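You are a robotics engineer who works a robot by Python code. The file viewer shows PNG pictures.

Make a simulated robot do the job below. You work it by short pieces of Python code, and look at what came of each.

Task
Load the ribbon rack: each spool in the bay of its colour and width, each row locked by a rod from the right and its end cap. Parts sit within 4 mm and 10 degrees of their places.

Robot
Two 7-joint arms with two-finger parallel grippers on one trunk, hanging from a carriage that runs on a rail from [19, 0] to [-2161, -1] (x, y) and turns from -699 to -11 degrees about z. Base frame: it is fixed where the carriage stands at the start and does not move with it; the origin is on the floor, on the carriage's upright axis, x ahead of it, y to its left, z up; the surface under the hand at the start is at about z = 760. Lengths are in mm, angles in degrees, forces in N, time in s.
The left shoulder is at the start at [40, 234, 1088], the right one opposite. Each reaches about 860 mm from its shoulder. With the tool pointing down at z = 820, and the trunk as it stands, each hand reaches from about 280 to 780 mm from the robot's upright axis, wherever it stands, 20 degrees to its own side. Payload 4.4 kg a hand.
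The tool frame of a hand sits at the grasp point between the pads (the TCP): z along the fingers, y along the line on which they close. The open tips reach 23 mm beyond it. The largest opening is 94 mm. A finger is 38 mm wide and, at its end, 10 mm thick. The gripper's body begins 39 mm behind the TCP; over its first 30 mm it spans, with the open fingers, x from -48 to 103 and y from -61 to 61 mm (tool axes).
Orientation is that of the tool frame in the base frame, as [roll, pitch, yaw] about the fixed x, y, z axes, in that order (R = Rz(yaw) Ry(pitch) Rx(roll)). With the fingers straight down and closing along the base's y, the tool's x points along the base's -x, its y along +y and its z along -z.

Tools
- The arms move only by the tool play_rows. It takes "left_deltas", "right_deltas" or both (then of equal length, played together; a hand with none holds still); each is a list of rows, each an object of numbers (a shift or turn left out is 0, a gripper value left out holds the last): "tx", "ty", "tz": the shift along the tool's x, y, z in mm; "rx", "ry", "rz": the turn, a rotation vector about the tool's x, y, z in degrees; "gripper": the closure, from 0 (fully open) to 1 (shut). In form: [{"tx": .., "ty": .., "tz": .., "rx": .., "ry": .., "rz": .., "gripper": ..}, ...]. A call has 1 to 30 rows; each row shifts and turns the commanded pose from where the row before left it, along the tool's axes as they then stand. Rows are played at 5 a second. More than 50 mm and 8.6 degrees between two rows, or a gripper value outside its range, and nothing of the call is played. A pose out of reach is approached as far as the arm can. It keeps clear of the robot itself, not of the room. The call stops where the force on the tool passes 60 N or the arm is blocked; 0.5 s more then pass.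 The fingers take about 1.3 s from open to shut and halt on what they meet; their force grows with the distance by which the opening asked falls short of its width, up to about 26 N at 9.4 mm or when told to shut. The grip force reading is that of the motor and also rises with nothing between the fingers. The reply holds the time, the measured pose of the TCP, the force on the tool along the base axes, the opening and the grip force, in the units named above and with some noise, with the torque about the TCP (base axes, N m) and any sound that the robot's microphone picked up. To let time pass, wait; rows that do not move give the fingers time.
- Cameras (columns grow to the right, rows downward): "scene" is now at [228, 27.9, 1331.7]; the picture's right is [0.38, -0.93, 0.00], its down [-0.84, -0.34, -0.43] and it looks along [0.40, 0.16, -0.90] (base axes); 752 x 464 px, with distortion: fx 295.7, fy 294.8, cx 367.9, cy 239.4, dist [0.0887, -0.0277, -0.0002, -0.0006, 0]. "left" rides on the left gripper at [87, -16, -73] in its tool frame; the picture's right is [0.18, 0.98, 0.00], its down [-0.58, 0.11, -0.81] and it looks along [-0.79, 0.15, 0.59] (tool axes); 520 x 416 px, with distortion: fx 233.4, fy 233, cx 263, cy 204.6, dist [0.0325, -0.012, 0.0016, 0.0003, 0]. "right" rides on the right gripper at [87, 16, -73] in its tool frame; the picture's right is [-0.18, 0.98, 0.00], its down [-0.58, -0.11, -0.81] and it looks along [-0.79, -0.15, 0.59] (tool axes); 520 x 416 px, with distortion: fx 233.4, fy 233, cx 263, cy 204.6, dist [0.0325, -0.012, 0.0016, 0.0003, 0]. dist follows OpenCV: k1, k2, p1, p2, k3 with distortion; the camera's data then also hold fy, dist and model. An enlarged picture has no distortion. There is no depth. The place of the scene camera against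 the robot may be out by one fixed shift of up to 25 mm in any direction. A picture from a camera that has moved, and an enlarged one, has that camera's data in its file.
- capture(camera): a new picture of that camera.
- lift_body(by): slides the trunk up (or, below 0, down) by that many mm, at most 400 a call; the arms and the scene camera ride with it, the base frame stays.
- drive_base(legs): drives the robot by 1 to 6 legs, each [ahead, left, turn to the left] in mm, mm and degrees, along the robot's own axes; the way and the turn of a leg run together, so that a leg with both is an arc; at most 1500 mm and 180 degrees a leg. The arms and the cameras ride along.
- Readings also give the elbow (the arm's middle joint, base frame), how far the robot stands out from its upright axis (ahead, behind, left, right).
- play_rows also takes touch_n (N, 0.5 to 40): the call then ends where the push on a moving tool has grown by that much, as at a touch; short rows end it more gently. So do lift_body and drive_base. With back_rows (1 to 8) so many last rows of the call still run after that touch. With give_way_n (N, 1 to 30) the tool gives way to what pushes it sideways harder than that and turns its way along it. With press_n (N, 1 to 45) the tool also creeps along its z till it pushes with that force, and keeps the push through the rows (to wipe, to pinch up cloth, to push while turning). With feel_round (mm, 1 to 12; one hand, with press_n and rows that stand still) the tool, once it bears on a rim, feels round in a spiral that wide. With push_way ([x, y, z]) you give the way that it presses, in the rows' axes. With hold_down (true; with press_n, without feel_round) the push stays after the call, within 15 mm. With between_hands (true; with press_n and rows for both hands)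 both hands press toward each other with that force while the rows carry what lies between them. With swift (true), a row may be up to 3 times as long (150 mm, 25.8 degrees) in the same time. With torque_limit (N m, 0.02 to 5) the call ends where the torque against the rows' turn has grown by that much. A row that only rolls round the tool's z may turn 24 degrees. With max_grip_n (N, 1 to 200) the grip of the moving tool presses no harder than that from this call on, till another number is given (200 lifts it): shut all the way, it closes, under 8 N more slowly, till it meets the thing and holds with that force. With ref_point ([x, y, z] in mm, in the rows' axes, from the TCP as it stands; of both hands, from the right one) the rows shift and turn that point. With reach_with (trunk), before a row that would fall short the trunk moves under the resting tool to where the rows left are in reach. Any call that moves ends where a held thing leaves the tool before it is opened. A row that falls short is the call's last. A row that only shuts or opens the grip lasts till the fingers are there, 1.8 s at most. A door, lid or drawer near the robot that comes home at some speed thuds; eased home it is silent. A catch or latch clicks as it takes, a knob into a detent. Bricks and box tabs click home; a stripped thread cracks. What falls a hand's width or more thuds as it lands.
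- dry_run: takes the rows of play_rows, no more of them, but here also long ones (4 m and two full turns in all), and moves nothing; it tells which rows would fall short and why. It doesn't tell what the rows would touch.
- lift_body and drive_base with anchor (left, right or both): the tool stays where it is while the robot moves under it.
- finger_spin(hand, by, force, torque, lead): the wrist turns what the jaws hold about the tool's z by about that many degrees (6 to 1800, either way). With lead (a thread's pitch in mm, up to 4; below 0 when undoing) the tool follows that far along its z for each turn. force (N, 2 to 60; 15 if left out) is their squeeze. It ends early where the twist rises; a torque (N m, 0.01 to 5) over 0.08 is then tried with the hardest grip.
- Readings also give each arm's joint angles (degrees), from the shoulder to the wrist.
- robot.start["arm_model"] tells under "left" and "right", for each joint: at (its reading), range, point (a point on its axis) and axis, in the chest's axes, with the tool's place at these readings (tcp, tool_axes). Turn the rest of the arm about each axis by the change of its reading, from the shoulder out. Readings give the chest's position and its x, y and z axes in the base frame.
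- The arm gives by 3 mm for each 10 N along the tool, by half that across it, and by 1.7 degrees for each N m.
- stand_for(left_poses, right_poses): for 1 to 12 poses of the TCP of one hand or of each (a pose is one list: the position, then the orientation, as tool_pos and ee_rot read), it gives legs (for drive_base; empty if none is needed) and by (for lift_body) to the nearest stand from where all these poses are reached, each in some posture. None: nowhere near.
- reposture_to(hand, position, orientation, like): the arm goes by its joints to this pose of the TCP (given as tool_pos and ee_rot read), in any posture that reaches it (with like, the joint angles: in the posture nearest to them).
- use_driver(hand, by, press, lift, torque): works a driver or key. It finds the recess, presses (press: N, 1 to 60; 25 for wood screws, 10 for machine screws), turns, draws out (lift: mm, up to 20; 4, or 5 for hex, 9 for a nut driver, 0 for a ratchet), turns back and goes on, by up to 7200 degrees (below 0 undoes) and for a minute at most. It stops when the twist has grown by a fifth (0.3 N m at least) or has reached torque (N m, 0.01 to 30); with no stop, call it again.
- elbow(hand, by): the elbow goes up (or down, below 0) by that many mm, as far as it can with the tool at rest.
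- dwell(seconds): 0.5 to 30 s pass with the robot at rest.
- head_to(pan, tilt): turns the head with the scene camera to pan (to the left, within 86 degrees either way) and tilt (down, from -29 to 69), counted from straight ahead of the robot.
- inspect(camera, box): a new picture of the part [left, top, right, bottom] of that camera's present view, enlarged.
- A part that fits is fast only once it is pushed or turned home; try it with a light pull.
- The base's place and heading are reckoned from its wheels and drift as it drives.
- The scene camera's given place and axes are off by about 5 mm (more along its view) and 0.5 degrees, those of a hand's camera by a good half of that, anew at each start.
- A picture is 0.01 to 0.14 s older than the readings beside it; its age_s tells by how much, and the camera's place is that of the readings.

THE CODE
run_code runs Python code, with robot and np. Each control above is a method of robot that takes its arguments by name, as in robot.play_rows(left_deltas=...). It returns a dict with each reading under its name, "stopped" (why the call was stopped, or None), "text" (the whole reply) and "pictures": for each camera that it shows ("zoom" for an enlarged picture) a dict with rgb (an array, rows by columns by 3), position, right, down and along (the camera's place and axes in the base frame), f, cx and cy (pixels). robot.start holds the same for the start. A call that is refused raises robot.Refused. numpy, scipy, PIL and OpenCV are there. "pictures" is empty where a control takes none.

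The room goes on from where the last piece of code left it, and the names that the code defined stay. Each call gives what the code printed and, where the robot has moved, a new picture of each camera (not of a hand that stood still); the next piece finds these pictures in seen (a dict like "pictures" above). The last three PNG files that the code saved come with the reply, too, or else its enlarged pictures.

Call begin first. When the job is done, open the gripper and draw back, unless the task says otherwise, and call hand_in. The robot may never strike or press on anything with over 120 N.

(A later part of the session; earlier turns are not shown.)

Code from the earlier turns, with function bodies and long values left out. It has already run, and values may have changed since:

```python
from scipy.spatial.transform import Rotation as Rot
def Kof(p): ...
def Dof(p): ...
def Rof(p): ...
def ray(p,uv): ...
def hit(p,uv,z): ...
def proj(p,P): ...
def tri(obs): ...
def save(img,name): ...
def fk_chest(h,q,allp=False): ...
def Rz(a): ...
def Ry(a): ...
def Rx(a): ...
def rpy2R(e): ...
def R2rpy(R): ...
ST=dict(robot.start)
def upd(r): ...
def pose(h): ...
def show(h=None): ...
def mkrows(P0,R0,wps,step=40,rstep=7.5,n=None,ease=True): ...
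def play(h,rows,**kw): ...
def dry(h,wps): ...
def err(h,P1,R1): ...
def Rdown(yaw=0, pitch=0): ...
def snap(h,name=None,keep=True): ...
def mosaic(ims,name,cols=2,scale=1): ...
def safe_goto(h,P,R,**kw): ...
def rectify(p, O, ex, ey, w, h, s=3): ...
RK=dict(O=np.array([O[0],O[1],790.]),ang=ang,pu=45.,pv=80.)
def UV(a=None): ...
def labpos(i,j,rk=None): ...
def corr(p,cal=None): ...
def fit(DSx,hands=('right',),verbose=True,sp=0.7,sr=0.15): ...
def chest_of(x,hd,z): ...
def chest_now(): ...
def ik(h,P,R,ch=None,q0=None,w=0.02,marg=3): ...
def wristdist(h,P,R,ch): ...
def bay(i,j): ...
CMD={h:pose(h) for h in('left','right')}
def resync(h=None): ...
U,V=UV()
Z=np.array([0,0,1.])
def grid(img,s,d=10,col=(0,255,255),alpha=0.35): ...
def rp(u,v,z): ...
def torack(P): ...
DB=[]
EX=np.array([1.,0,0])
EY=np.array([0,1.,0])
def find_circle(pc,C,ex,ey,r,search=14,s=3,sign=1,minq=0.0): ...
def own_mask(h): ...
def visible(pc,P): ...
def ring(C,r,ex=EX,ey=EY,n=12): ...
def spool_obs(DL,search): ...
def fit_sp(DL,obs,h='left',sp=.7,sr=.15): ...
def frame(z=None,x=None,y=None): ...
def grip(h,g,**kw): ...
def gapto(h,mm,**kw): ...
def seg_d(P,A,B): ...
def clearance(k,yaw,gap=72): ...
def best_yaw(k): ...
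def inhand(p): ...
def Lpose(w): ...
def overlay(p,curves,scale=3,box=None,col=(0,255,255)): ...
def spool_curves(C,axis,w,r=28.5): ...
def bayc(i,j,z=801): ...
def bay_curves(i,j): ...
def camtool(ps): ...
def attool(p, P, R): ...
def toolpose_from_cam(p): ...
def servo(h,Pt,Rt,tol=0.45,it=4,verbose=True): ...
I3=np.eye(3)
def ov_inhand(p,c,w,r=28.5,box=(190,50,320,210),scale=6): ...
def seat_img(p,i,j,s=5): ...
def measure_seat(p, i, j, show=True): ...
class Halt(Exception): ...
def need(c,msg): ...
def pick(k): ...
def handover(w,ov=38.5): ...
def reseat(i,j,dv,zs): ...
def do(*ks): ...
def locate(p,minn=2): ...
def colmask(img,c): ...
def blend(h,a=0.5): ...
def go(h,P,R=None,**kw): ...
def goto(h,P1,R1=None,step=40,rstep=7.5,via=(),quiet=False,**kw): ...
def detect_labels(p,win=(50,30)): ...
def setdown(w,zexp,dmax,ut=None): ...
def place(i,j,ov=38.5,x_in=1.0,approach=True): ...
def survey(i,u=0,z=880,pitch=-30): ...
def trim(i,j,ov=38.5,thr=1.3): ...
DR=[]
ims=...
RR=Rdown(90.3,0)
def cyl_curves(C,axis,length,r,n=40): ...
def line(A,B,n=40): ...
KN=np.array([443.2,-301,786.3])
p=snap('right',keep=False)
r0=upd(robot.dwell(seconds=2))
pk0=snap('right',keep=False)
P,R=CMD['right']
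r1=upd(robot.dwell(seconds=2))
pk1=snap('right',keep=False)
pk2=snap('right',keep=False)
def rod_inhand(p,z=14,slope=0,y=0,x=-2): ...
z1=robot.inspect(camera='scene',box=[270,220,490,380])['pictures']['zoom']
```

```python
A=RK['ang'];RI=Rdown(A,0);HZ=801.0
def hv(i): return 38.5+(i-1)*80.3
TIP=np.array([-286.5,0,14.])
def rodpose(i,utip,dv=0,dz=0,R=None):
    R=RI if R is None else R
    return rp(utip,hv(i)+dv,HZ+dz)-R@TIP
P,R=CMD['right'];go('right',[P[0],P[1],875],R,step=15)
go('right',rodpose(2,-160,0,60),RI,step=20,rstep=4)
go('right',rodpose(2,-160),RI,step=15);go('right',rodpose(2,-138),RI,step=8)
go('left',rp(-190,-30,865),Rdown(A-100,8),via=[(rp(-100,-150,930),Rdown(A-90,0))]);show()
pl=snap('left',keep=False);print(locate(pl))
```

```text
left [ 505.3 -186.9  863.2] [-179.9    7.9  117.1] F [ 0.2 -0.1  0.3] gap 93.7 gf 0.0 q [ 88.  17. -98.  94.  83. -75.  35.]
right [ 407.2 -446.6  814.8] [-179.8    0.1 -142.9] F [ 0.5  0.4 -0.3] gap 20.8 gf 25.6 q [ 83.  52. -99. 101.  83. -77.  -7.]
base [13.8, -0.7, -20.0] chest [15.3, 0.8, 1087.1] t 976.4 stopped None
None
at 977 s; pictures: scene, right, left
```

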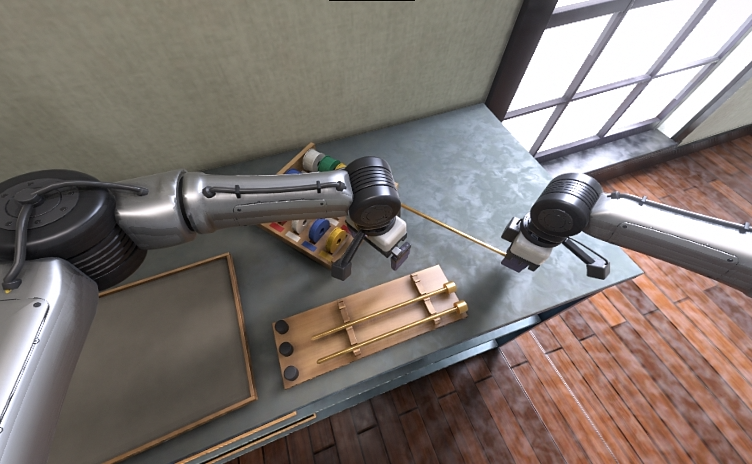

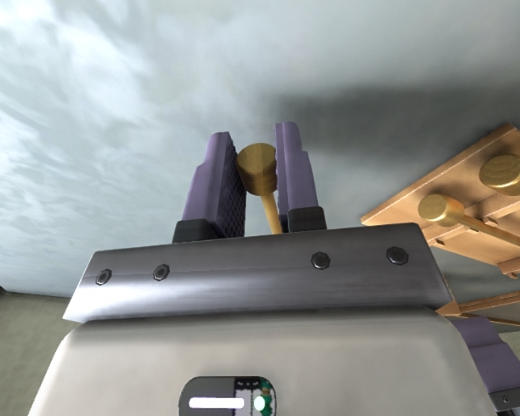

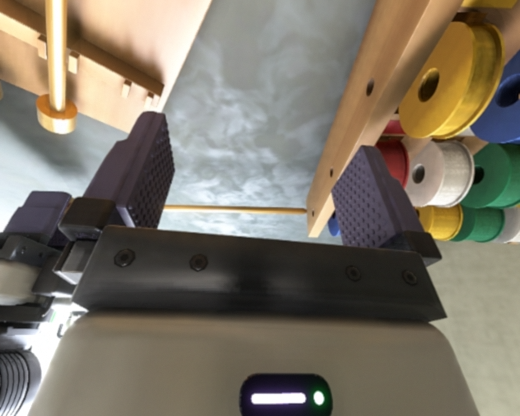

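```python
def zoom(h,box):
    z=robot.inspect(camera=h,box=[int(b) for b in box])['pictures']['zoom'];z['h']=h;z['base']=ST['robot x, y, heading'];return z
def zoom_at(p,P,wd=120,ht=96):
    uv=proj(corr(p),P).mean(0);H,W=p['rgb'].shape[:2];x=np.clip(uv[0]-wd/2,0,W-wd);y=np.clip(uv[1]-ht/2,0,H-ht)
    return zoom(p['h'],[x,y,x+wd,y+ht])
def strip(p,A_,B_,half=14,s=6,d=2):
    # picture in the plane through the line A-B that faces the camera; returns it and the plane's 'up' direction
    q=corr(p) if 'h' in p else p;A_=np.array(A_);B_=np.array(B_);C=(A_+B_)/2;e=(B_-A_)/np.linalg.norm(B_-A_)
    n=np.cross(e,C-q['position']);n/=np.linalg.norm(n)
    if n@(Z+0.3*V)<0:n=-n
    im=rectify(q,C,e,-n,np.linalg.norm(B_-A_),2*half,s);H=im.shape[0]
    for o in(-4,4): im[int(round((H-1)/2+o*s)),::4]=(0,255,255)
    im[int(round((H-1)/2)),::10]=(255,0,255)
    return im,n
def rodview(p,i,u0,u1,s=6,half=14):
    im,n=strip(p,rp(u1,hv(i),HZ),rp(u0,hv(i),HZ),half,s);print('  up = %.2f V + %.2f Z'%(n@V,n@Z));return im
za_=zoom_at(pl,rp(-150,hv(2),HZ))
ims=[rodview(za_,2,-200,-110,12),rodview(pl,2,-390,-120,4)]
go('left',rp(-200,130,880),Rdown(A-100,-32),via=[(rp(-190,-20,900),Rdown(A-100,-5))])
pl2=snap('left',keep=False);zb_=zoom_at(pl2,rp(-150,hv(2),HZ))
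ims+=[rodview(zb_,2,-200,-110,12),rodview(pl2,2,-390,-120,4)]
mosaic(ims,'m.png',1);save(za_['rgb'],'z.png');save(zb_['rgb'],'z2.png')
```

```text
up = 0.45 V + 0.89 Z
  up = 0.45 V + 0.89 Z
Traceback (most recent call last):
  File "code55", line 20, in <module>
    go('left',rp(-200,130,880),Rdown(A-100,-32),via=[(rp(-190,-20,900),Rdown(A-100,-5))])
    ~~^^^^^^^^^^^^^^^^^^^^^^^^^^^^^^^^^^^^^^^^^^^^^^^^^^^^^^^^^^^^^^^^^^^^^^^^^^^^^^^^^^^
  File "code37", line 13, in go
    t=dry(h,list(kw.get('via',()))+[(P,R)]);need('every row is in reach' in t,t)
                                            ~~~~^^^^^^^^^^^^^^^^^^^^^^^^^^^^^^^^
  File "code35", line 5, in need
    if not c: raise Halt(msg)
              ^^^^^^^^^^^^^^^
Halt: left hand would fall short: row 3, 4 (row 3: joint 2 at its end (1 is at the shoulder); short by 7.0 mm and 1.0 degrees; no clear posture reaches the last pose from here; with reach_with the robot looks for a place from which the rows are in reach)
at 977 s; pictures: scene, 1387_zoom.png
```

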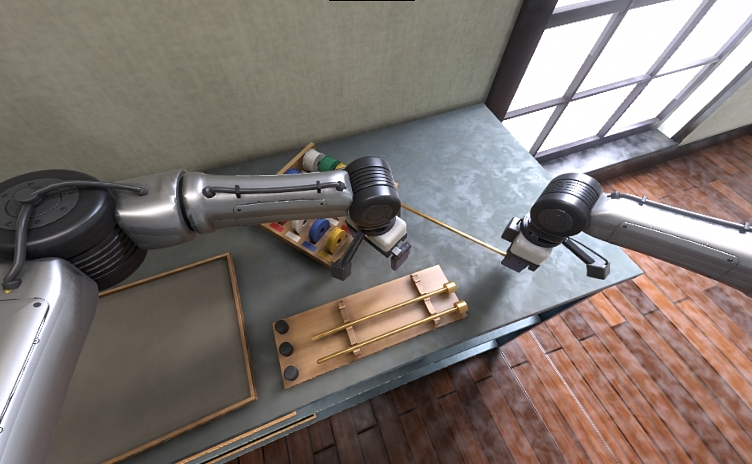

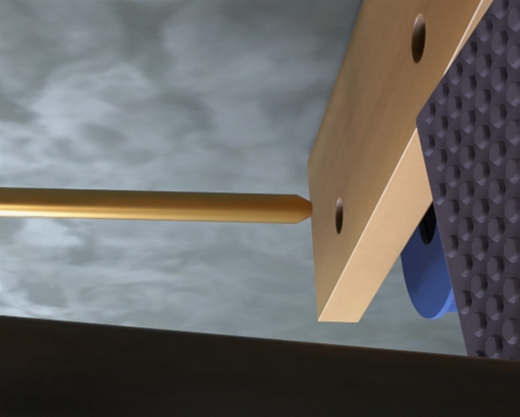

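```python
for P,R in[(rp(-180,90,900),Rdown(A-100,-15)),(rp(-180,70,930),Rdown(A-100,-10)),(rp(-170,50,960),Rdown(A-100,-5))]:
    if 'every row' in dry('left',[(P,R)]): go('left',P,R);break
show('left')
pl2=snap('left',keep=False);zb_=zoom_at(pl2,rp(-150,hv(2),HZ))
ims+=[rodview(zb_,2,-200,-110,12),rodview(pl2,2,-390,-120,4)]
mosaic(ims,'m.png',1);save(zb_['rgb'],'z2.png')
```

```text
left [ 584.4 -277.8  898.8] [-179.9  -14.9  117.2] F [-0.4 -0.5  0.2] gap 93.7 gf 0.1 q [  88.  -22.  -99.   12.   95. -101.   -9.]
  up = 0.90 V + 0.44 Z
  up = 0.90 V + 0.44 Z
at 979 s; pictures: scene, left, m.png, z2.png
```

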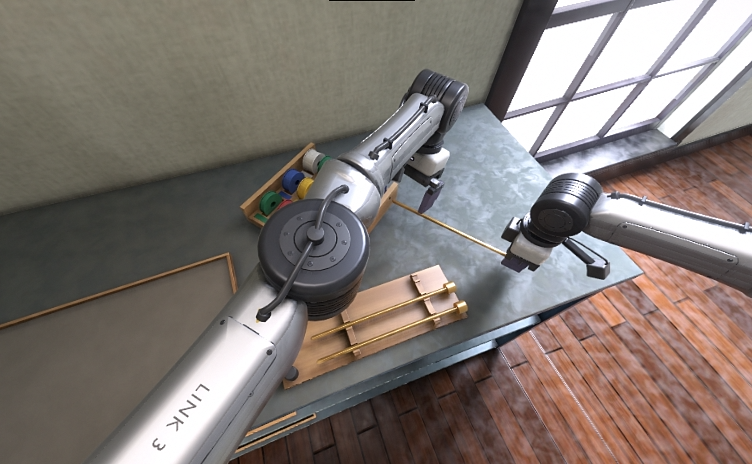

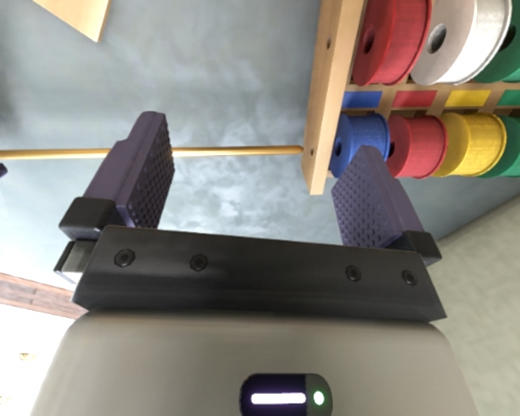

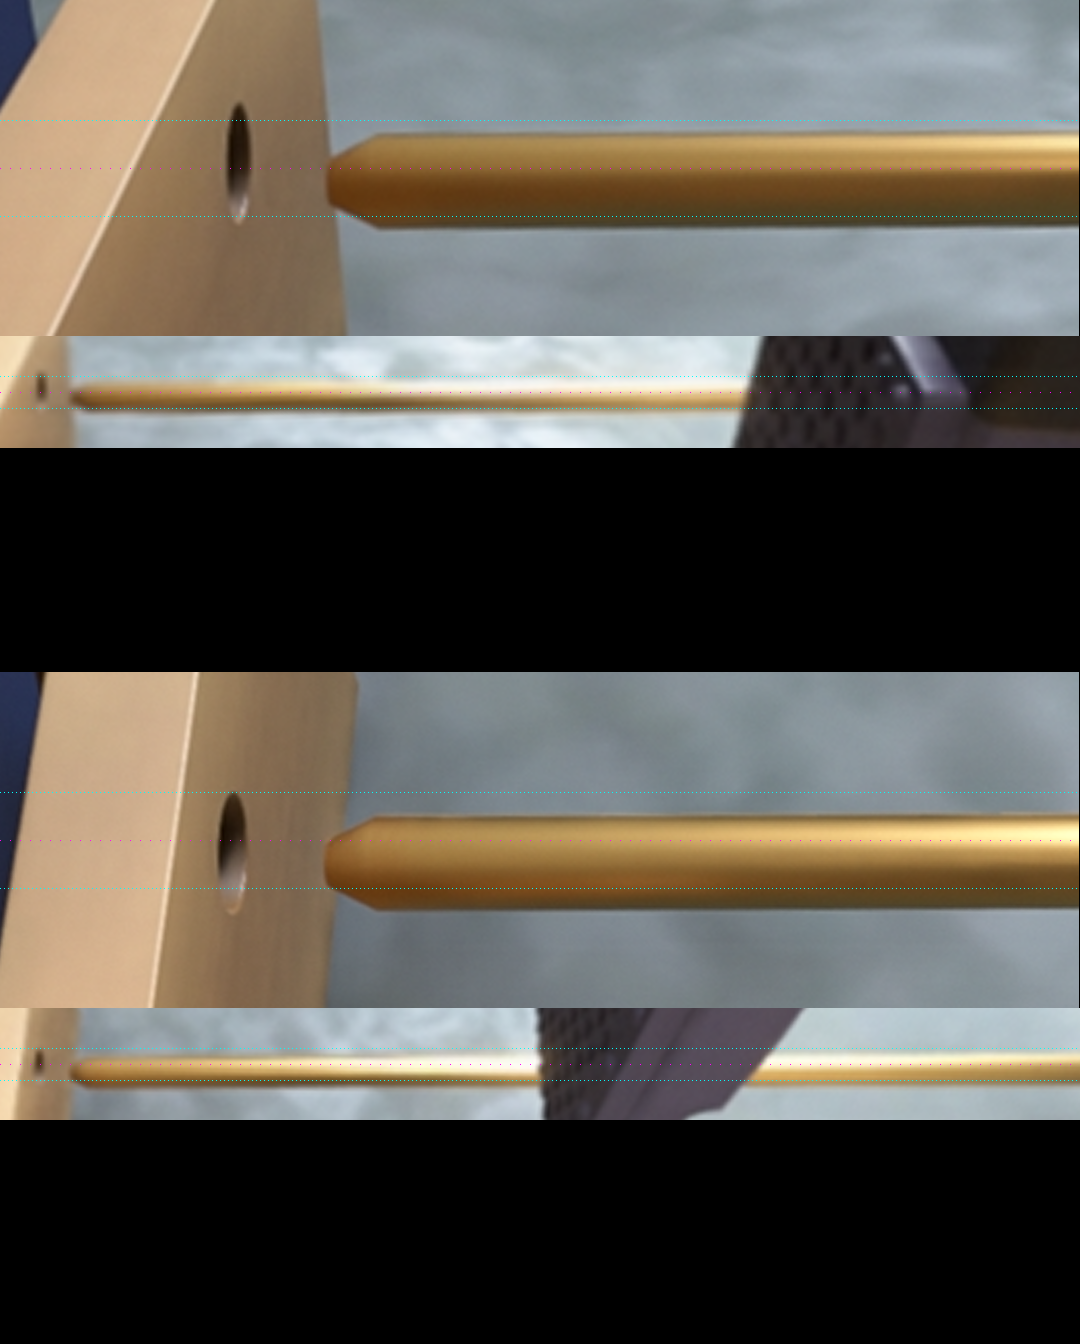

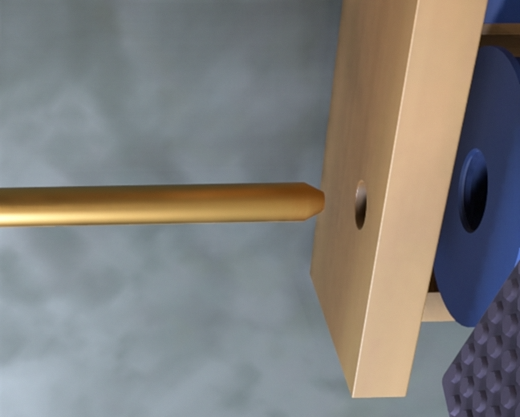

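```python
def shift(h,du=0,dv=0,dz=0,rot=None,about=None,**kw):
    P,R=CMD[h];P=P+du*U+dv*V+dz*Z
    if rot is not None:
        Q=Rot.from_rotvec(np.radians(rot)).as_matrix();c=P+R@(np.zeros(3) if about is None else about);P=c+Q@(P-c);R=Q@R
    return goto(h,P,R,quiet=True,**kw)
def ft(h,s=1):
    r=upd(robot.dwell(seconds=s));F=np.array(r[h+'_force']);T=np.array(r[h+'_ft_torque']);B=np.array([U,V,Z])
    print(' ',h,'at',torack(pose(h)[0]),'F(u,v,z)',B@F,'T',B@T,'gap',r[h+'_finger_gap']);return B@F,B@T
shift('right',dv=.2,dz=1.6);shift('right',du=5,step=2.5);ft('right')
pl2=snap('left',keep=False);zb_=zoom_at(pl2,rp(-150,hv(2),HZ));ims=[rodview(zb_,2,-200,-110,12)]
r=shift('right',du=22,step=2,touch_n=3);print(r['stopped']);ft('right')
pl2=snap('left',keep=False);zb_=zoom_at(pl2,rp(-150,hv(2),HZ));ims+=[rodview(zb_,2,-200,-110,12)]
mosaic(ims,'m.png',1)
go('left',rp(50,110,890),Rdown(A-95,-18),via=[(rp(-100,60,910),Rdown(A-95,-15))])
```

```text
right at [-418.75  118.72  817.5 ] F(u,v,z) [ 0.42 -0.06  0.2 ] T [-0.01 -0.04  0.01] gap 20.8
  up = 0.90 V + 0.44 Z
None
  right at [-397.22  117.96  815.6 ] F(u,v,z) [ 0.06  0.42 -0.3 ] T [ 0.03 -0.04  0.  ] gap 20.8
  up = 0.90 V + 0.44 Z
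Traceback (most recent call last):
  File "code57", line 15, in <module>
    go('left',rp(50,110,890),Rdown(A-95,-18),via=[(rp(-100,60,910),Rdown(A-95,-15))])
    ~~^^^^^^^^^^^^^^^^^^^^^^^^^^^^^^^^^^^^^^^^^^^^^^^^^^^^^^^^^^^^^^^^^^^^^^^^^^^^^^^
  File "code37", line 13, in go
    t=dry(h,list(kw.get('via',()))+[(P,R)]);need('every row is in reach' in t,t)
                                            ~~~~^^^^^^^^^^^^^^^^^^^^^^^^^^^^^^^^
  File "code35", line 5, in need
    if not c: raise Halt(msg)
              ^^^^^^^^^^^^^^^
Halt: left hand would fall short: row 3, 4, 5 (row 3: the arm is stretched; short by 21.0 mm and 0.0 degrees; no clear posture reaches the last pose from here; with reach_with the robot looks for a place from which the rows are in reach)
at 986 s; pictures: scene, right, m.png
```

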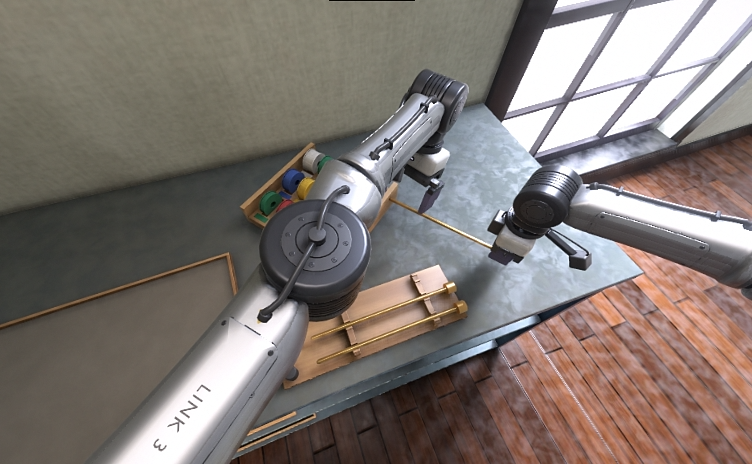

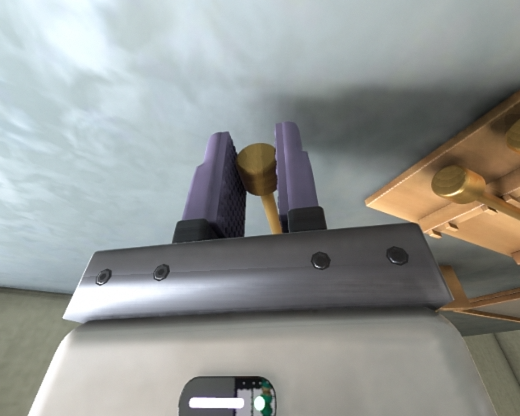

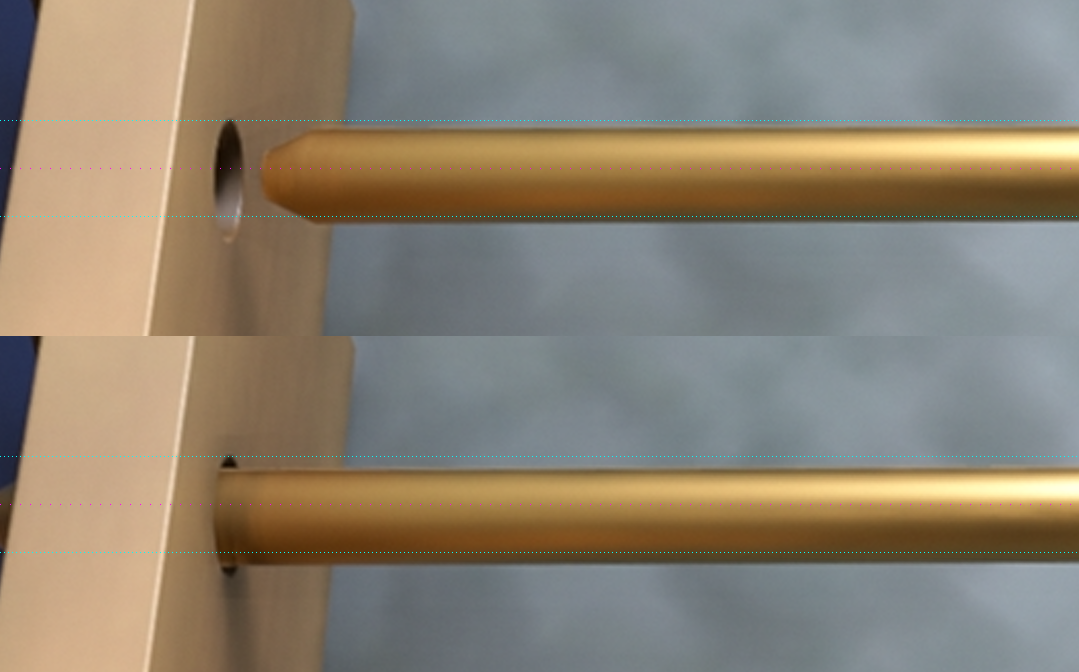

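```python
go('left',rp(45,75,890),Rdown(A-95,-15),via=[(rp(-100,60,910),Rdown(A-95,-15))])
def tipu(): return torack(CMD['right'][0]+CMD['right'][1]@TIP)[0]
for ut in(-60,-15,30):
    r=shift('right',du=ut-tipu(),step=3,touch_n=3);print(ut,r['stopped']);ft('right')
    if r['stopped']:break
pl2=snap('left',keep=False);zb_=zoom_at(pl2,rp(20,hv(2),HZ),200,160);save(zb_['rgb'],'z.png')
save(rodview(pl2,2,-140,140,5,35),'m.png')
```

```text
Traceback (most recent call last):
  File "code58", line 2, in <module>
    go('left',rp(45,75,890),Rdown(A-95,-15),via=[(rp(-100,60,910),Rdown(A-95,-15))])
    ~~^^^^^^^^^^^^^^^^^^^^^^^^^^^^^^^^^^^^^^^^^^^^^^^^^^^^^^^^^^^^^^^^^^^^^^^^^^^^^^
  File "code37", line 13, in go
    t=dry(h,list(kw.get('via',()))+[(P,R)]);need('every row is in reach' in t,t)
                                            ~~~~^^^^^^^^^^^^^^^^^^^^^^^^^^^^^^^^
  File "code35", line 5, in need
    if not c: raise Halt(msg)
              ^^^^^^^^^^^^^^^
Halt: left hand would fall short: row 4, 5 (row 4: the arm is stretched; short by 44.0 mm and 0.0 degrees; no clear posture reaches the last pose from here; with reach_with the robot looks for a place from which the rows are in reach)
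at 986 s; pictures: scene
```

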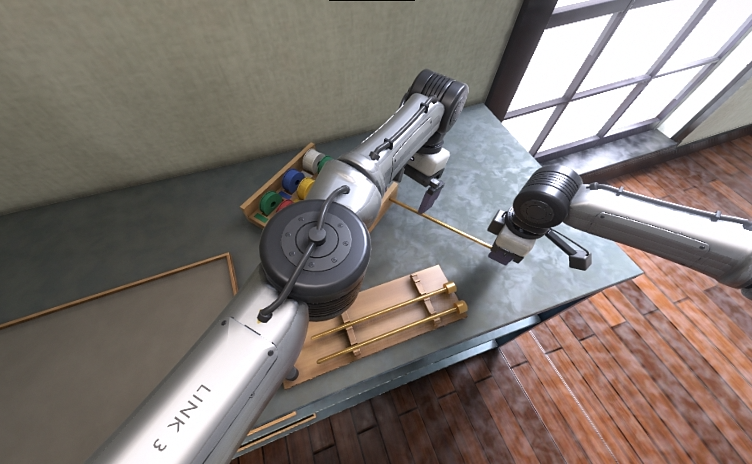

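```python
def tipu(): return torack(CMD['right'][0]+CMD['right'][1]@TIP)[0]
def first_ok(h,cands,via=()):
    for P,R in cands:
        if 'every row' in dry(h,list(via)+[(P,R)]): go(h,P,R,via=via);return True
    raise Halt('none in reach')
first_ok('left',[(rp(40,v,900),Rdown(A-95,pt)) for v,pt in((40,-8),(25,-5),(0,0))],via=[(rp(-120,30,910),Rdown(A-95,-8))])
for ut in(-60,-15,30):
    r=shift('right',du=ut-tipu(),step=3,touch_n=3);print(ut,r['stopped']);ft('right')
    if r['stopped']:break
pl2=snap('left',keep=False);zb_=zoom_at(pl2,rp(20,hv(2),HZ),200,160);save(zb_['rgb'],'z.png')
save(rodview(pl2,2,-140,140,5,35),'m.png')
```

```text
-60 None
  right at [-346.27  118.91  816.9 ] F(u,v,z) [-0.32  0.76 -0.1 ] T [ 0.   -0.04 -0.04] gap 20.8
-15 None
  right at [-301.2   118.03  816.9 ] F(u,v,z) [-0.36 -0.02 -0.8 ] T [ 0.02 -0.06 -0.04] gap 20.8
30 None
  right at [-257.1   118.43  816.9 ] F(u,v,z) [-0.06  0.58 -0.3 ] T [-0.03 -0.04 -0.02] gap 20.8
  up = 0.77 V + 0.64 Z
at 1003 s; pictures: scene, right, left, z.png, m.png
```

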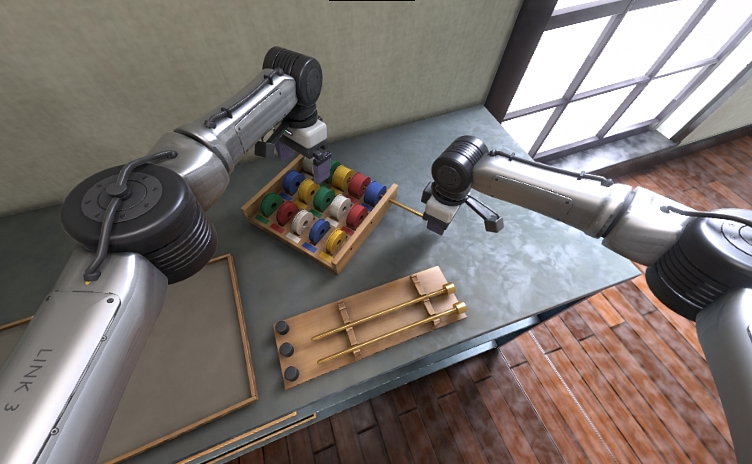

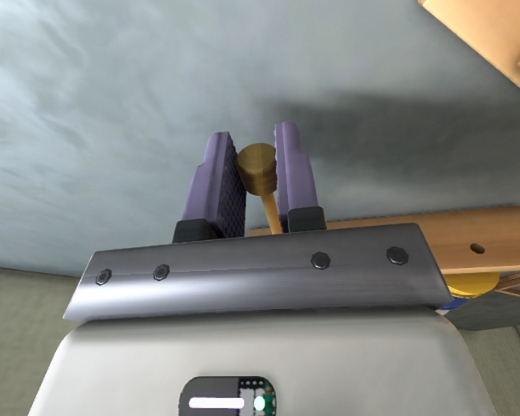

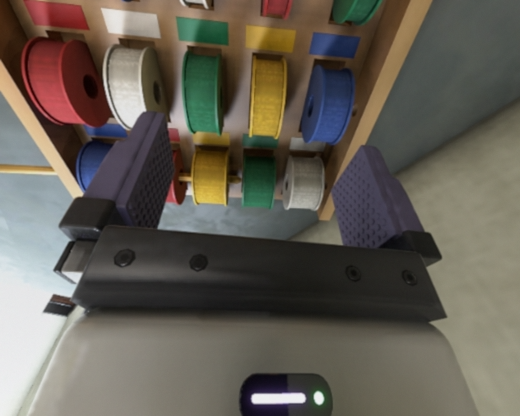

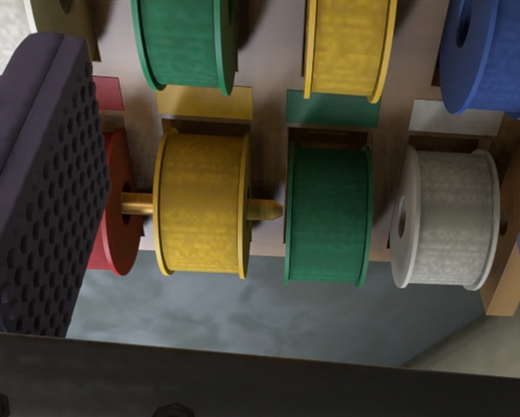

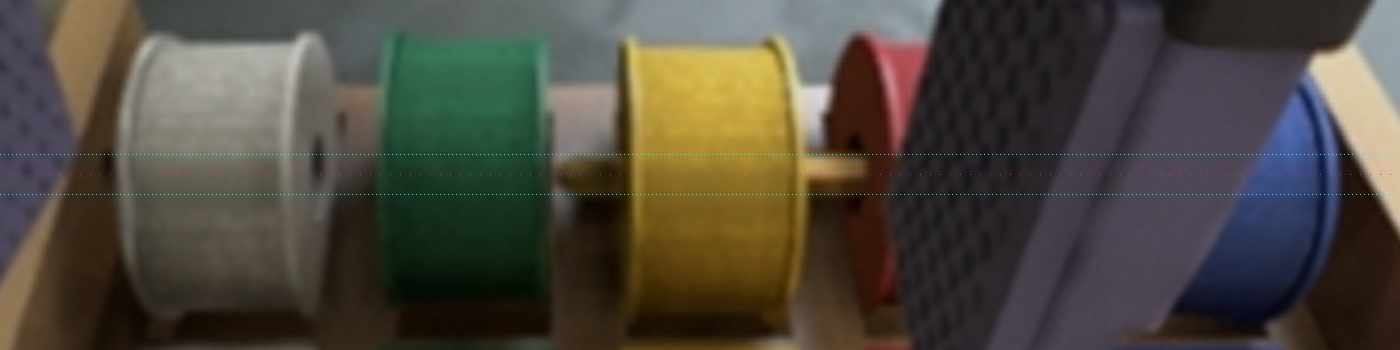

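```python
for ut in(75,114,133):
    r=shift('right',du=ut-tipu(),step=2.5 if ut<120 else 1.5,touch_n=3);print(ut,r['stopped']);ft('right')
    if r['stopped']:break
pl2=snap('left',keep=False);zb_=zoom_at(pl2,rp(80,hv(2),HZ),150,120);save(zb_['rgb'],'z.png')
pr=snap('right',keep=False);save(rod_inhand(pr),'m.png')
```

```text
75 None
  right at [-211.98  118.48  817.  ] F(u,v,z) [-0.3 -0.1 -1.2] T [ 0.04 -0.05  0.02] gap 20.8
114 None
  right at [-172.5   118.02  816.4 ] F(u,v,z) [ 0.46 -0.78  1.  ] T [ 0.01 -0.08  0.02] gap 20.8
133 stopped in row 7 (right hand): the force on the tool changed by as much as was asked; the commanded pose now lies on the row's line, as far along as the tool got
  right at [-164.44  117.97  815.8 ] F(u,v,z) [ 0.56 -0.08 -2.7 ] T [-0.01  0.    0.03] gap 20.8
at 1017 s; pictures: scene, right, z.png, m.png
```

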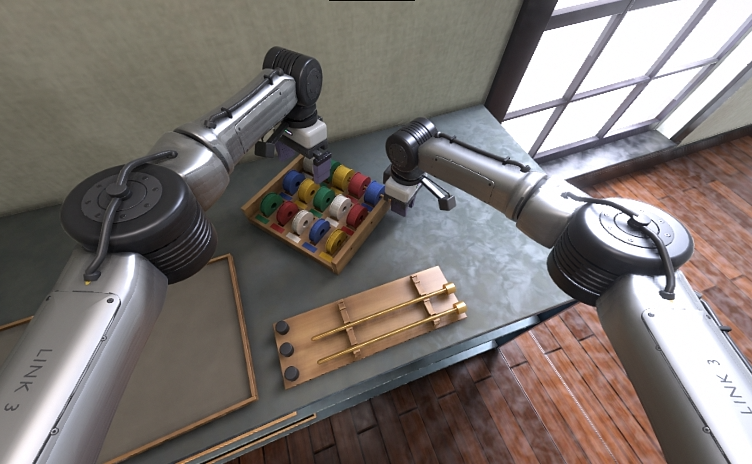

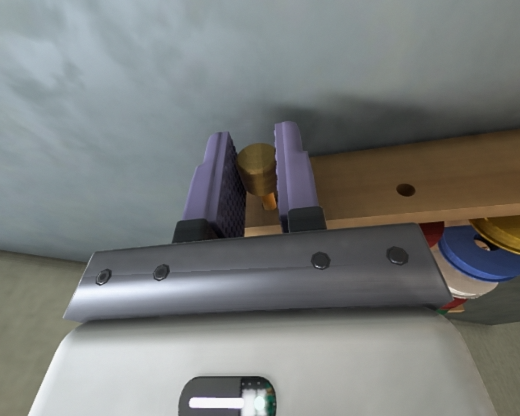

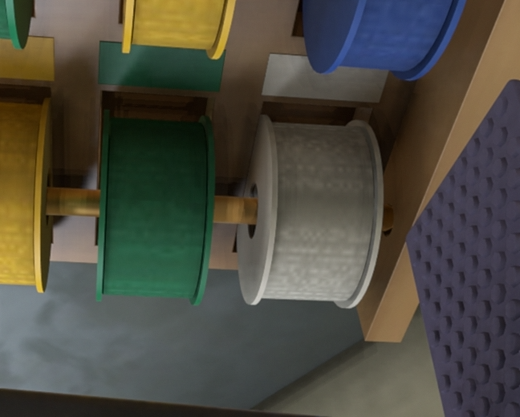

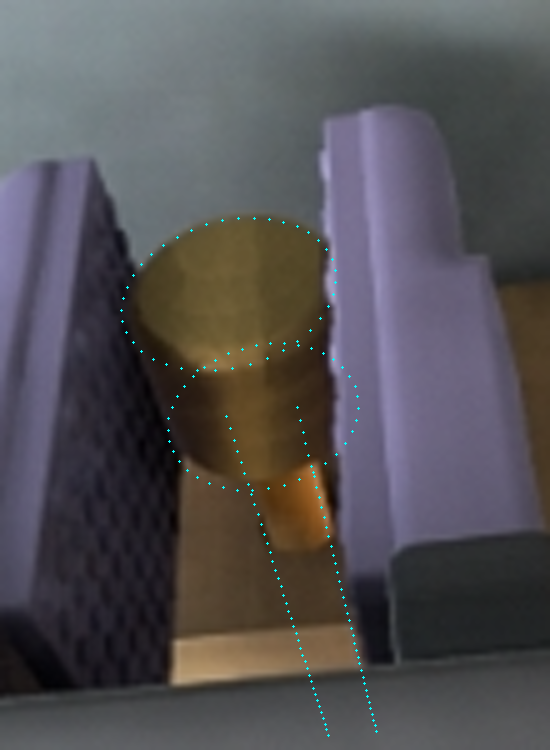

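```python
shift('right',dz=-.6);ft('right')
r=shift('right',du=133-tipu(),step=1.5,touch_n=6);print(r['stopped']);ft('right')
pr=snap('right',keep=False);save(rod_inhand(pr),'m.png')
```

```text
right at [-164.64  118.07  815.8 ] F(u,v,z) [ 0.5 -1.  -2.2] T [-0.   -0.03  0.04] gap 20.8
None
  right at [-153.14  117.62  815.7 ] F(u,v,z) [-0.68 -0.26  0.1 ] T [-0.01 -0.06  0.02] gap 20.8
at 1021 s; pictures: scene, right, m.png
```

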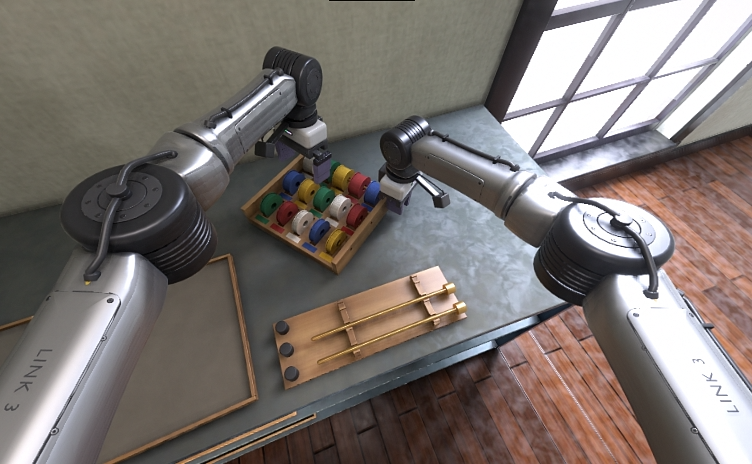

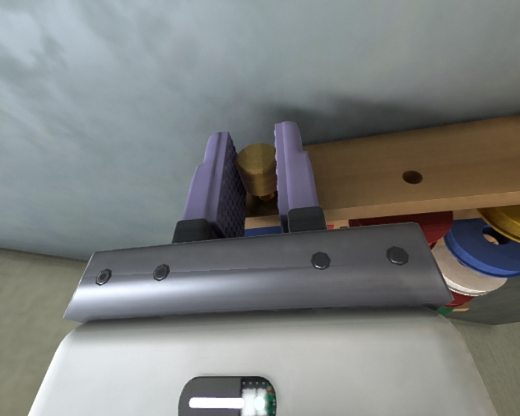

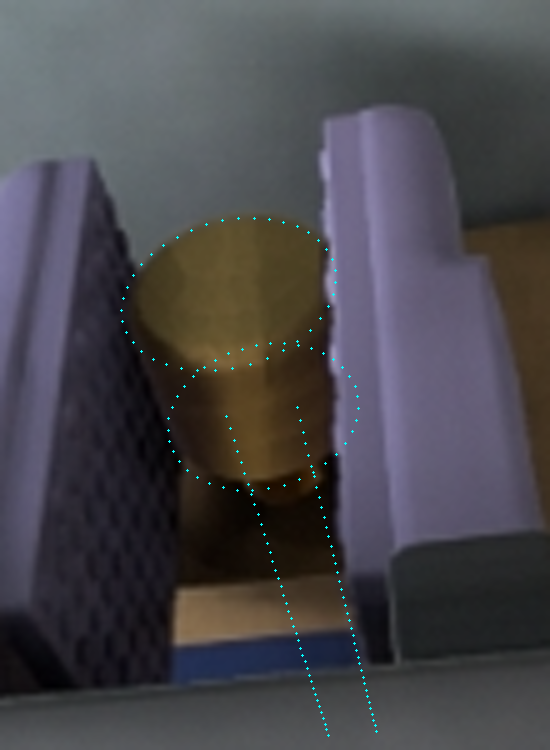

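```python
gapto('right',30);shift('right',du=-12,dz=-.5,step=4);grip('right',1,max_grip_n=200);ft('right')
r=shift('right',du=9,step=1.5,touch_n=6);print(r['stopped']);ft('right')
r=shift('right',du=7,step=0.7,touch_n=6);print(r['text']);ft('right')
pr=snap('right',keep=False);save(rod_inhand(pr,x=-14),'m.png')
first_ok('left',[(rp(130,v,880),Rdown(A-90,pt)) for v,pt in((20,0),(0,0),(-20,5))])
pl2=snap('left',keep=False);zb_=zoom_at(pl2,rp(135,hv(2),HZ),100,80);save(zb_['rgb'],'z.png');save(rodview(zb_,2,110,170,14),'m2.png')
```

```text
right at [-164.88  118.39  815.4 ] F(u,v,z) [ 0.64 -0.02 -0.1 ] T [ 0.03 -0.    0.  ] gap 20.6
None
  right at [-155.65  119.11  816.4 ] F(u,v,z) [-0.44  0.42 -0.3 ] T [-0.04 -0.05  0.01] gap 20.6
time_s: 1029.8
left_tool_pos: [729.4, -104.0, 900.4]
left_ee_rot: [180.0, -8.1, 121.9]
left_force: [0.3, 0.1, 0.1]
left_ft_torque: [0.01, 0.02, 0.04]
left_finger_gap: 93.7
left_gripper_force: 0.0
left_joint angles: [88.4, 5.5, -94.4, 29.7, 91.2, -94.2, -13.7]
left_elbow: [489.0, 82.4, 1078.7]
right_tool_pos: [624.2, -283.0, 814.9]
right_ee_rot: [-179.7, -0.1, -143.0]
right_force: [-4.6, -2.5, 0.6]
right_ft_torque: [0.0, 0.04, 0.02]
right_finger_gap: 20.6
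right_gripper_force: 26.9
right_joint angles: [80.7, 6.9, -92.5, 48.7, 85.2, -81.2, -14.8]
right_elbow: [316.1, -373.5, 1031.8]
right joints allow a turn about the tool's z of: [190.0, -150.0]
trunk travel left (down, up): [-229.0, 541.0]
robot x, y, heading: [13.8, -0.7, -20.0]
stands out: [779.0, 94.0, 308.0, 322.0]
chest position: [14.9, -1.3, 1093.2]
chest axes: [[0.9389, -0.3441, -0.0004], [0.3441, 0.9389, -0.0006], [0.0006, 0.0004, 1.0]]
head pan, tilt: [-0.1, 58.1]
  right at [-151.39  118.95  814.9 ] F(u,v,z) [-4.18 -0.78  2.2 ] T [0.03 0.03 0.07] gap 20.6
  up = 0.64 V + 0.77 Z
at 1034 s; pictures: scene, left, m.png, z.png, m2.png
```

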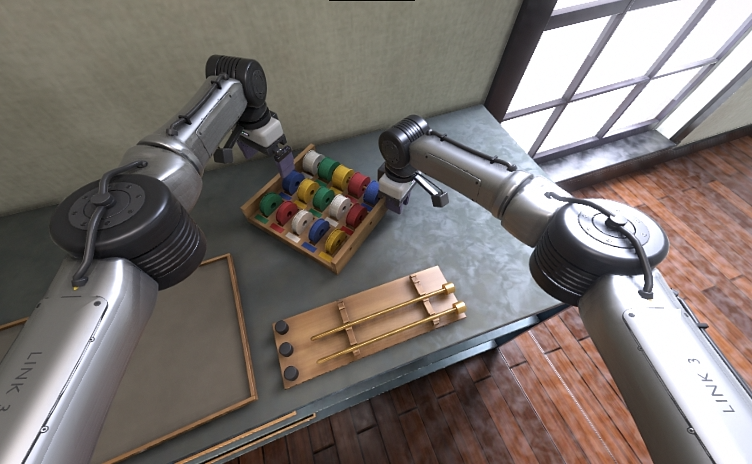

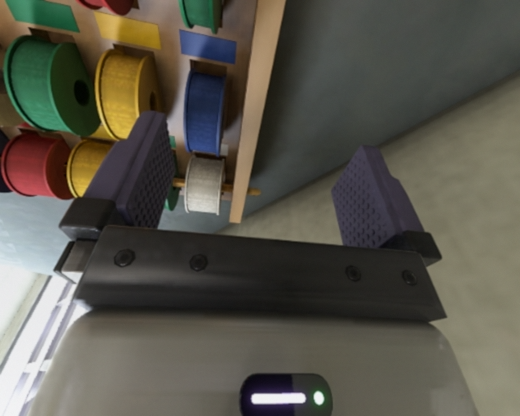

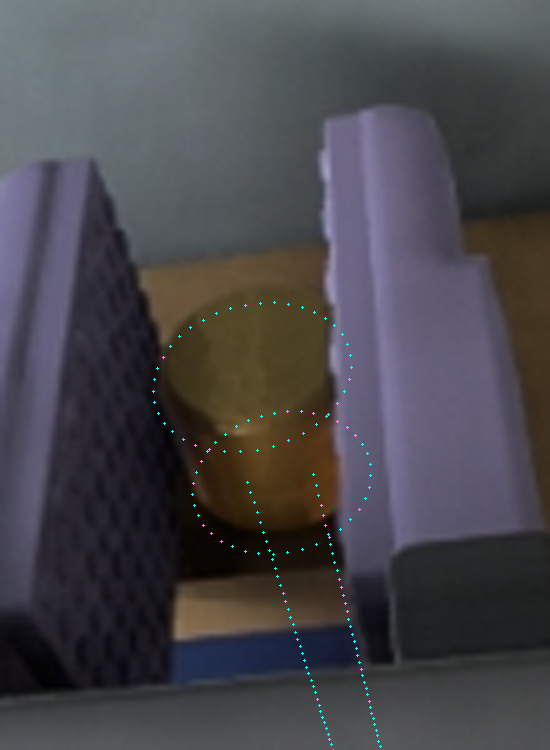

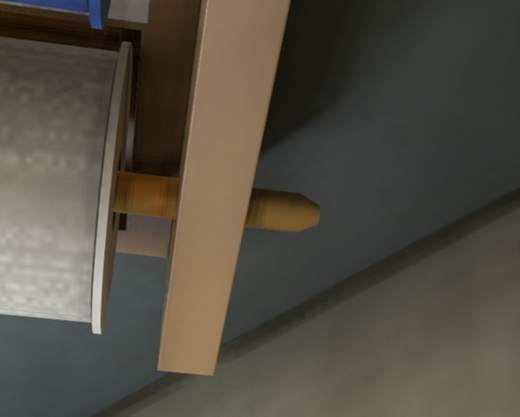

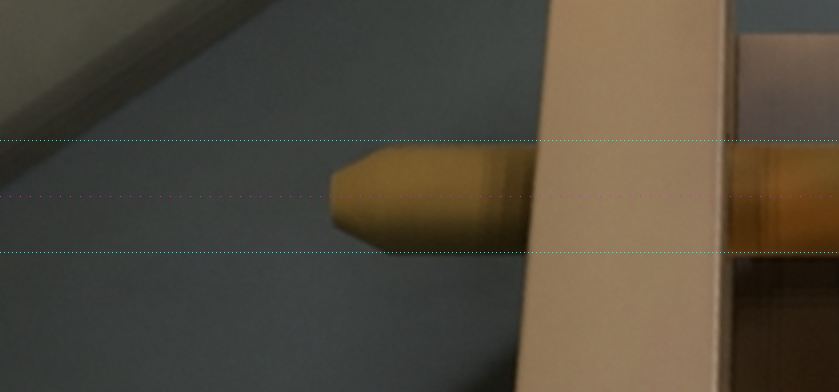

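```python
r=shift('right',du=2.5,step=0.5,touch_n=8);print(r['text'].splitlines()[-1]);ft('right')
for n in range(4):
    r=shift('right',du=-2.2,step=0.7,touch_n=15);print(r['stopped']);F,T=ft('right')
    if F[0]>3:break
pl2=snap('left',keep=False);zb_=zoom_at(pl2,rp(135,hv(2),HZ),100,80);save(rodview(zb_,2,110,170,14),'m2.png')
```

```text
head pan, tilt: [-0.1, 58.1]
  right at [-151.35  119.23  815.  ] F(u,v,z) [-9.2  -0.94  2.7 ] T [0.03 0.03 0.03] gap 20.6
None
  right at [-151.35  119.23  815.  ] F(u,v,z) [-4.66 -0.64  1.2 ] T [-0.   -0.06  0.  ] gap 20.6
None
  right at [-152.46  116.89  816.1 ] F(u,v,z) [ 0.74 -0.32 -0.6 ] T [ 0.01 -0.03 -0.04] gap 20.6
None
  right at [-154.69  119.34  815.9 ] F(u,v,z) [ 0.52 -0.36 -0.5 ] T [ 0.01 -0.06  0.  ] gap 20.6
None
  right at [-156.14  117.61  816.1 ] F(u,v,z) [-0.58 -0.06  0.8 ] T [ 0.03 -0.05  0.  ] gap 20.6
  up = 0.64 V + 0.77 Z
at 1045 s; pictures: scene, right, m2.png
```

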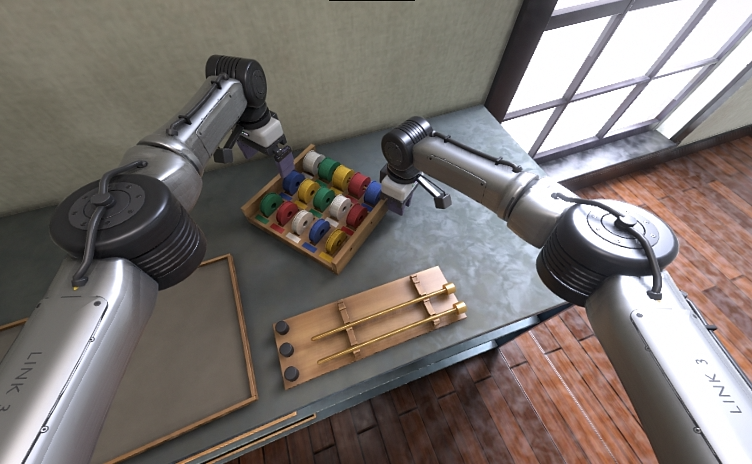

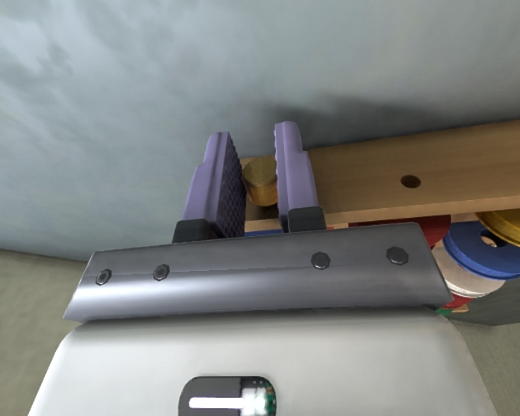

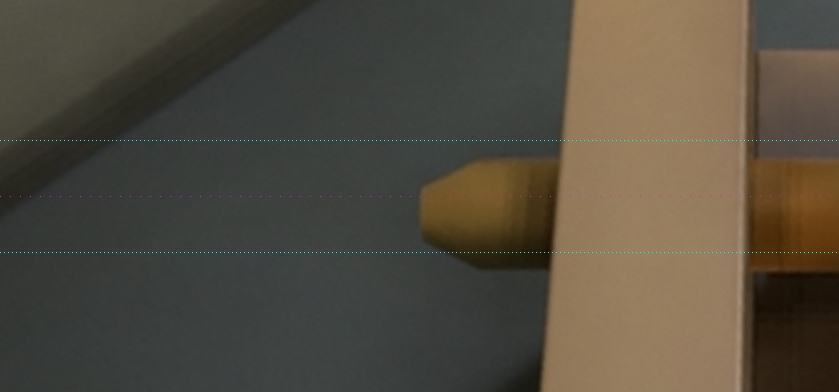

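```python
r=shift('right',du=8,step=0.8,touch_n=4);print(r['stopped']);ft('right')
F,T=ft('right')
if F[0]<-2.5: shift('right',du=(F[0]+1)/2.2);ft('right')
gapto('right',36);shift('right',du=-3);shift('right',dz=55,step=12)
def hover_rod(x):
    global KN
    gapto('right',36);KN=np.array([x,-301,786.3])
    go('right',KN+[0,-2,14+28],RR,via=[(KN+[0,-2,85],RR)])
    p=snap('right',keep=False);show('right')
    save(overlay(attool(p,*p['tool']),cyl_curves(KN,EY,18.5,10.8)+[line(KN+[s*4,9,0],KN+[s*4-.4,80,0]) for s in(-1,1)],5,(190,70,340,230)),'m.png')
go('left',rp(60,-120,920),Rdown(A-90,0))
hover_rod(398.6)
```

```text
stopped in row 11 (right hand): the force on the tool changed by as much as was asked; the commanded pose now lies on the row's line, as far along as the tool got
  right at [-152.68  118.34  816.7 ] F(u,v,z) [-2.13  1.15 -0.3 ] T [-0.03 -0.09 -0.02] gap 20.6
  right at [-152.62  118.27  816.7 ] F(u,v,z) [-1.08  0.44 -0.4 ] T [-0.01 -0.09 -0.01] gap 20.6
right [ 400.3 -302.4  828. ] [-179.7   -0.1  -89.5] F [-0.1  1.  -0.2] gap 35.8 gf 0.0 q [ 81.  40. -94. 112.  79. -83. -37.]
at 1058 s; pictures: scene, right, left, m.png
```

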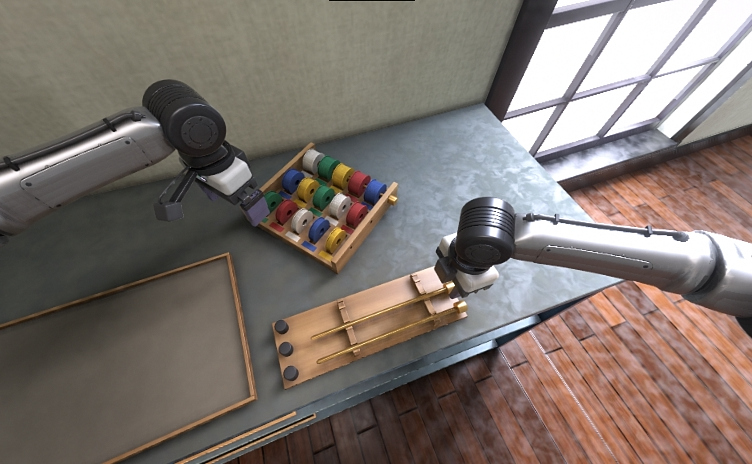

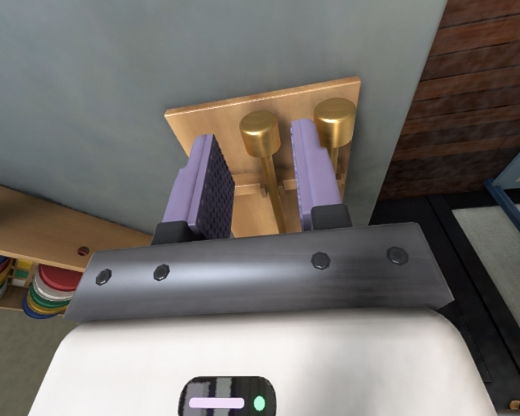

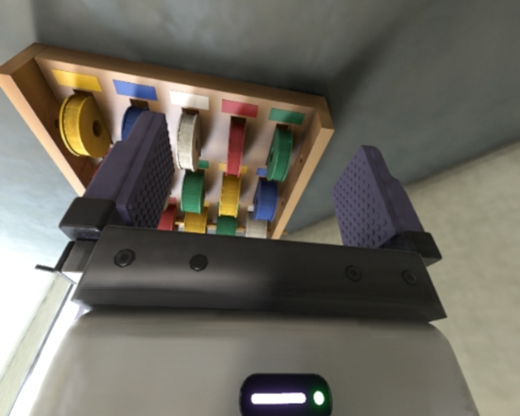

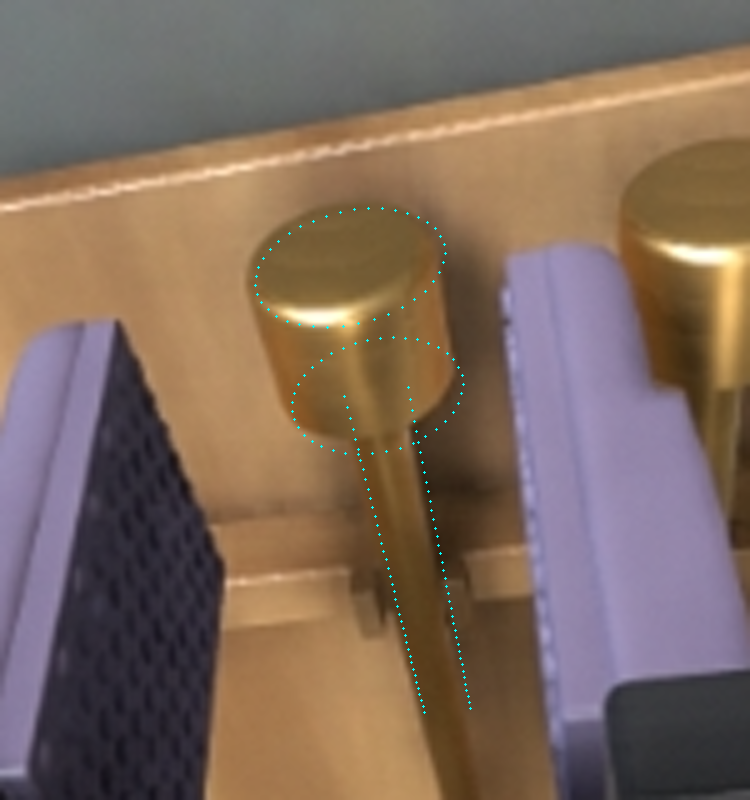

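```python
def take_rod(dx,dy):
    P,R=CMD['right'];go('right',P+[dx,dy,800.5-pose('right')[0][2]],R,step=3,touch_n=4)
    grip('right',1,max_grip_n=200);need(abs(ST['right_finger_gap']-21)<1.5,'knob gap')
    P,R=CMD['right'];go('right',P+[0,0,20],R,step=2.5);go('right',[P[0],P[1],875],R,step=15)
    save(rod_inhand(snap('right',keep=False)),'m0.png')
def line_up(i,dz=1.0):
    go('right',rodpose(i,-160,0,60),RI,step=20,rstep=4)
    go('right',rodpose(i,-160,0,8+dz),RI,step=15);go('right',rodpose(i,-150,0,dz),RI,step=4);go('right',rodpose(i,-137,0,dz),RI,step=4);ft('right')
def two_views(i):
    ims=[]
    for v,z,pt in((hv(i)-148,865,8),(hv(i)-15,900,-20)):
        first_ok('left',[(rp(-185,v-d,z),Rdown(A-100,pt+d/3)) for d in(0,15,30)])
        p=snap('left',keep=False);zz=zoom_at(p,rp(-150,hv(i),HZ));ims+=[rodview(zz,i,-200,-110,12,9),rodview(p,i,-390,-120,4,27)]
    mosaic(ims,'m.png',1)
take_rod(-0.7,-1);line_up(1);two_views(1)
```

```text
right at [-423.13   39.02  816.2 ] F(u,v,z) [ 0.64  0.48 -0.7 ] T [-0.02 -0.04 -0.03] gap 20.8
  up = 0.46 V + 0.89 Z
  up = 0.46 V + 0.89 Z
  up = 0.93 V + 0.36 Z
  up = 0.93 V + 0.36 Z
at 1078 s; pictures: scene, right, left, m0.png, m.png
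```

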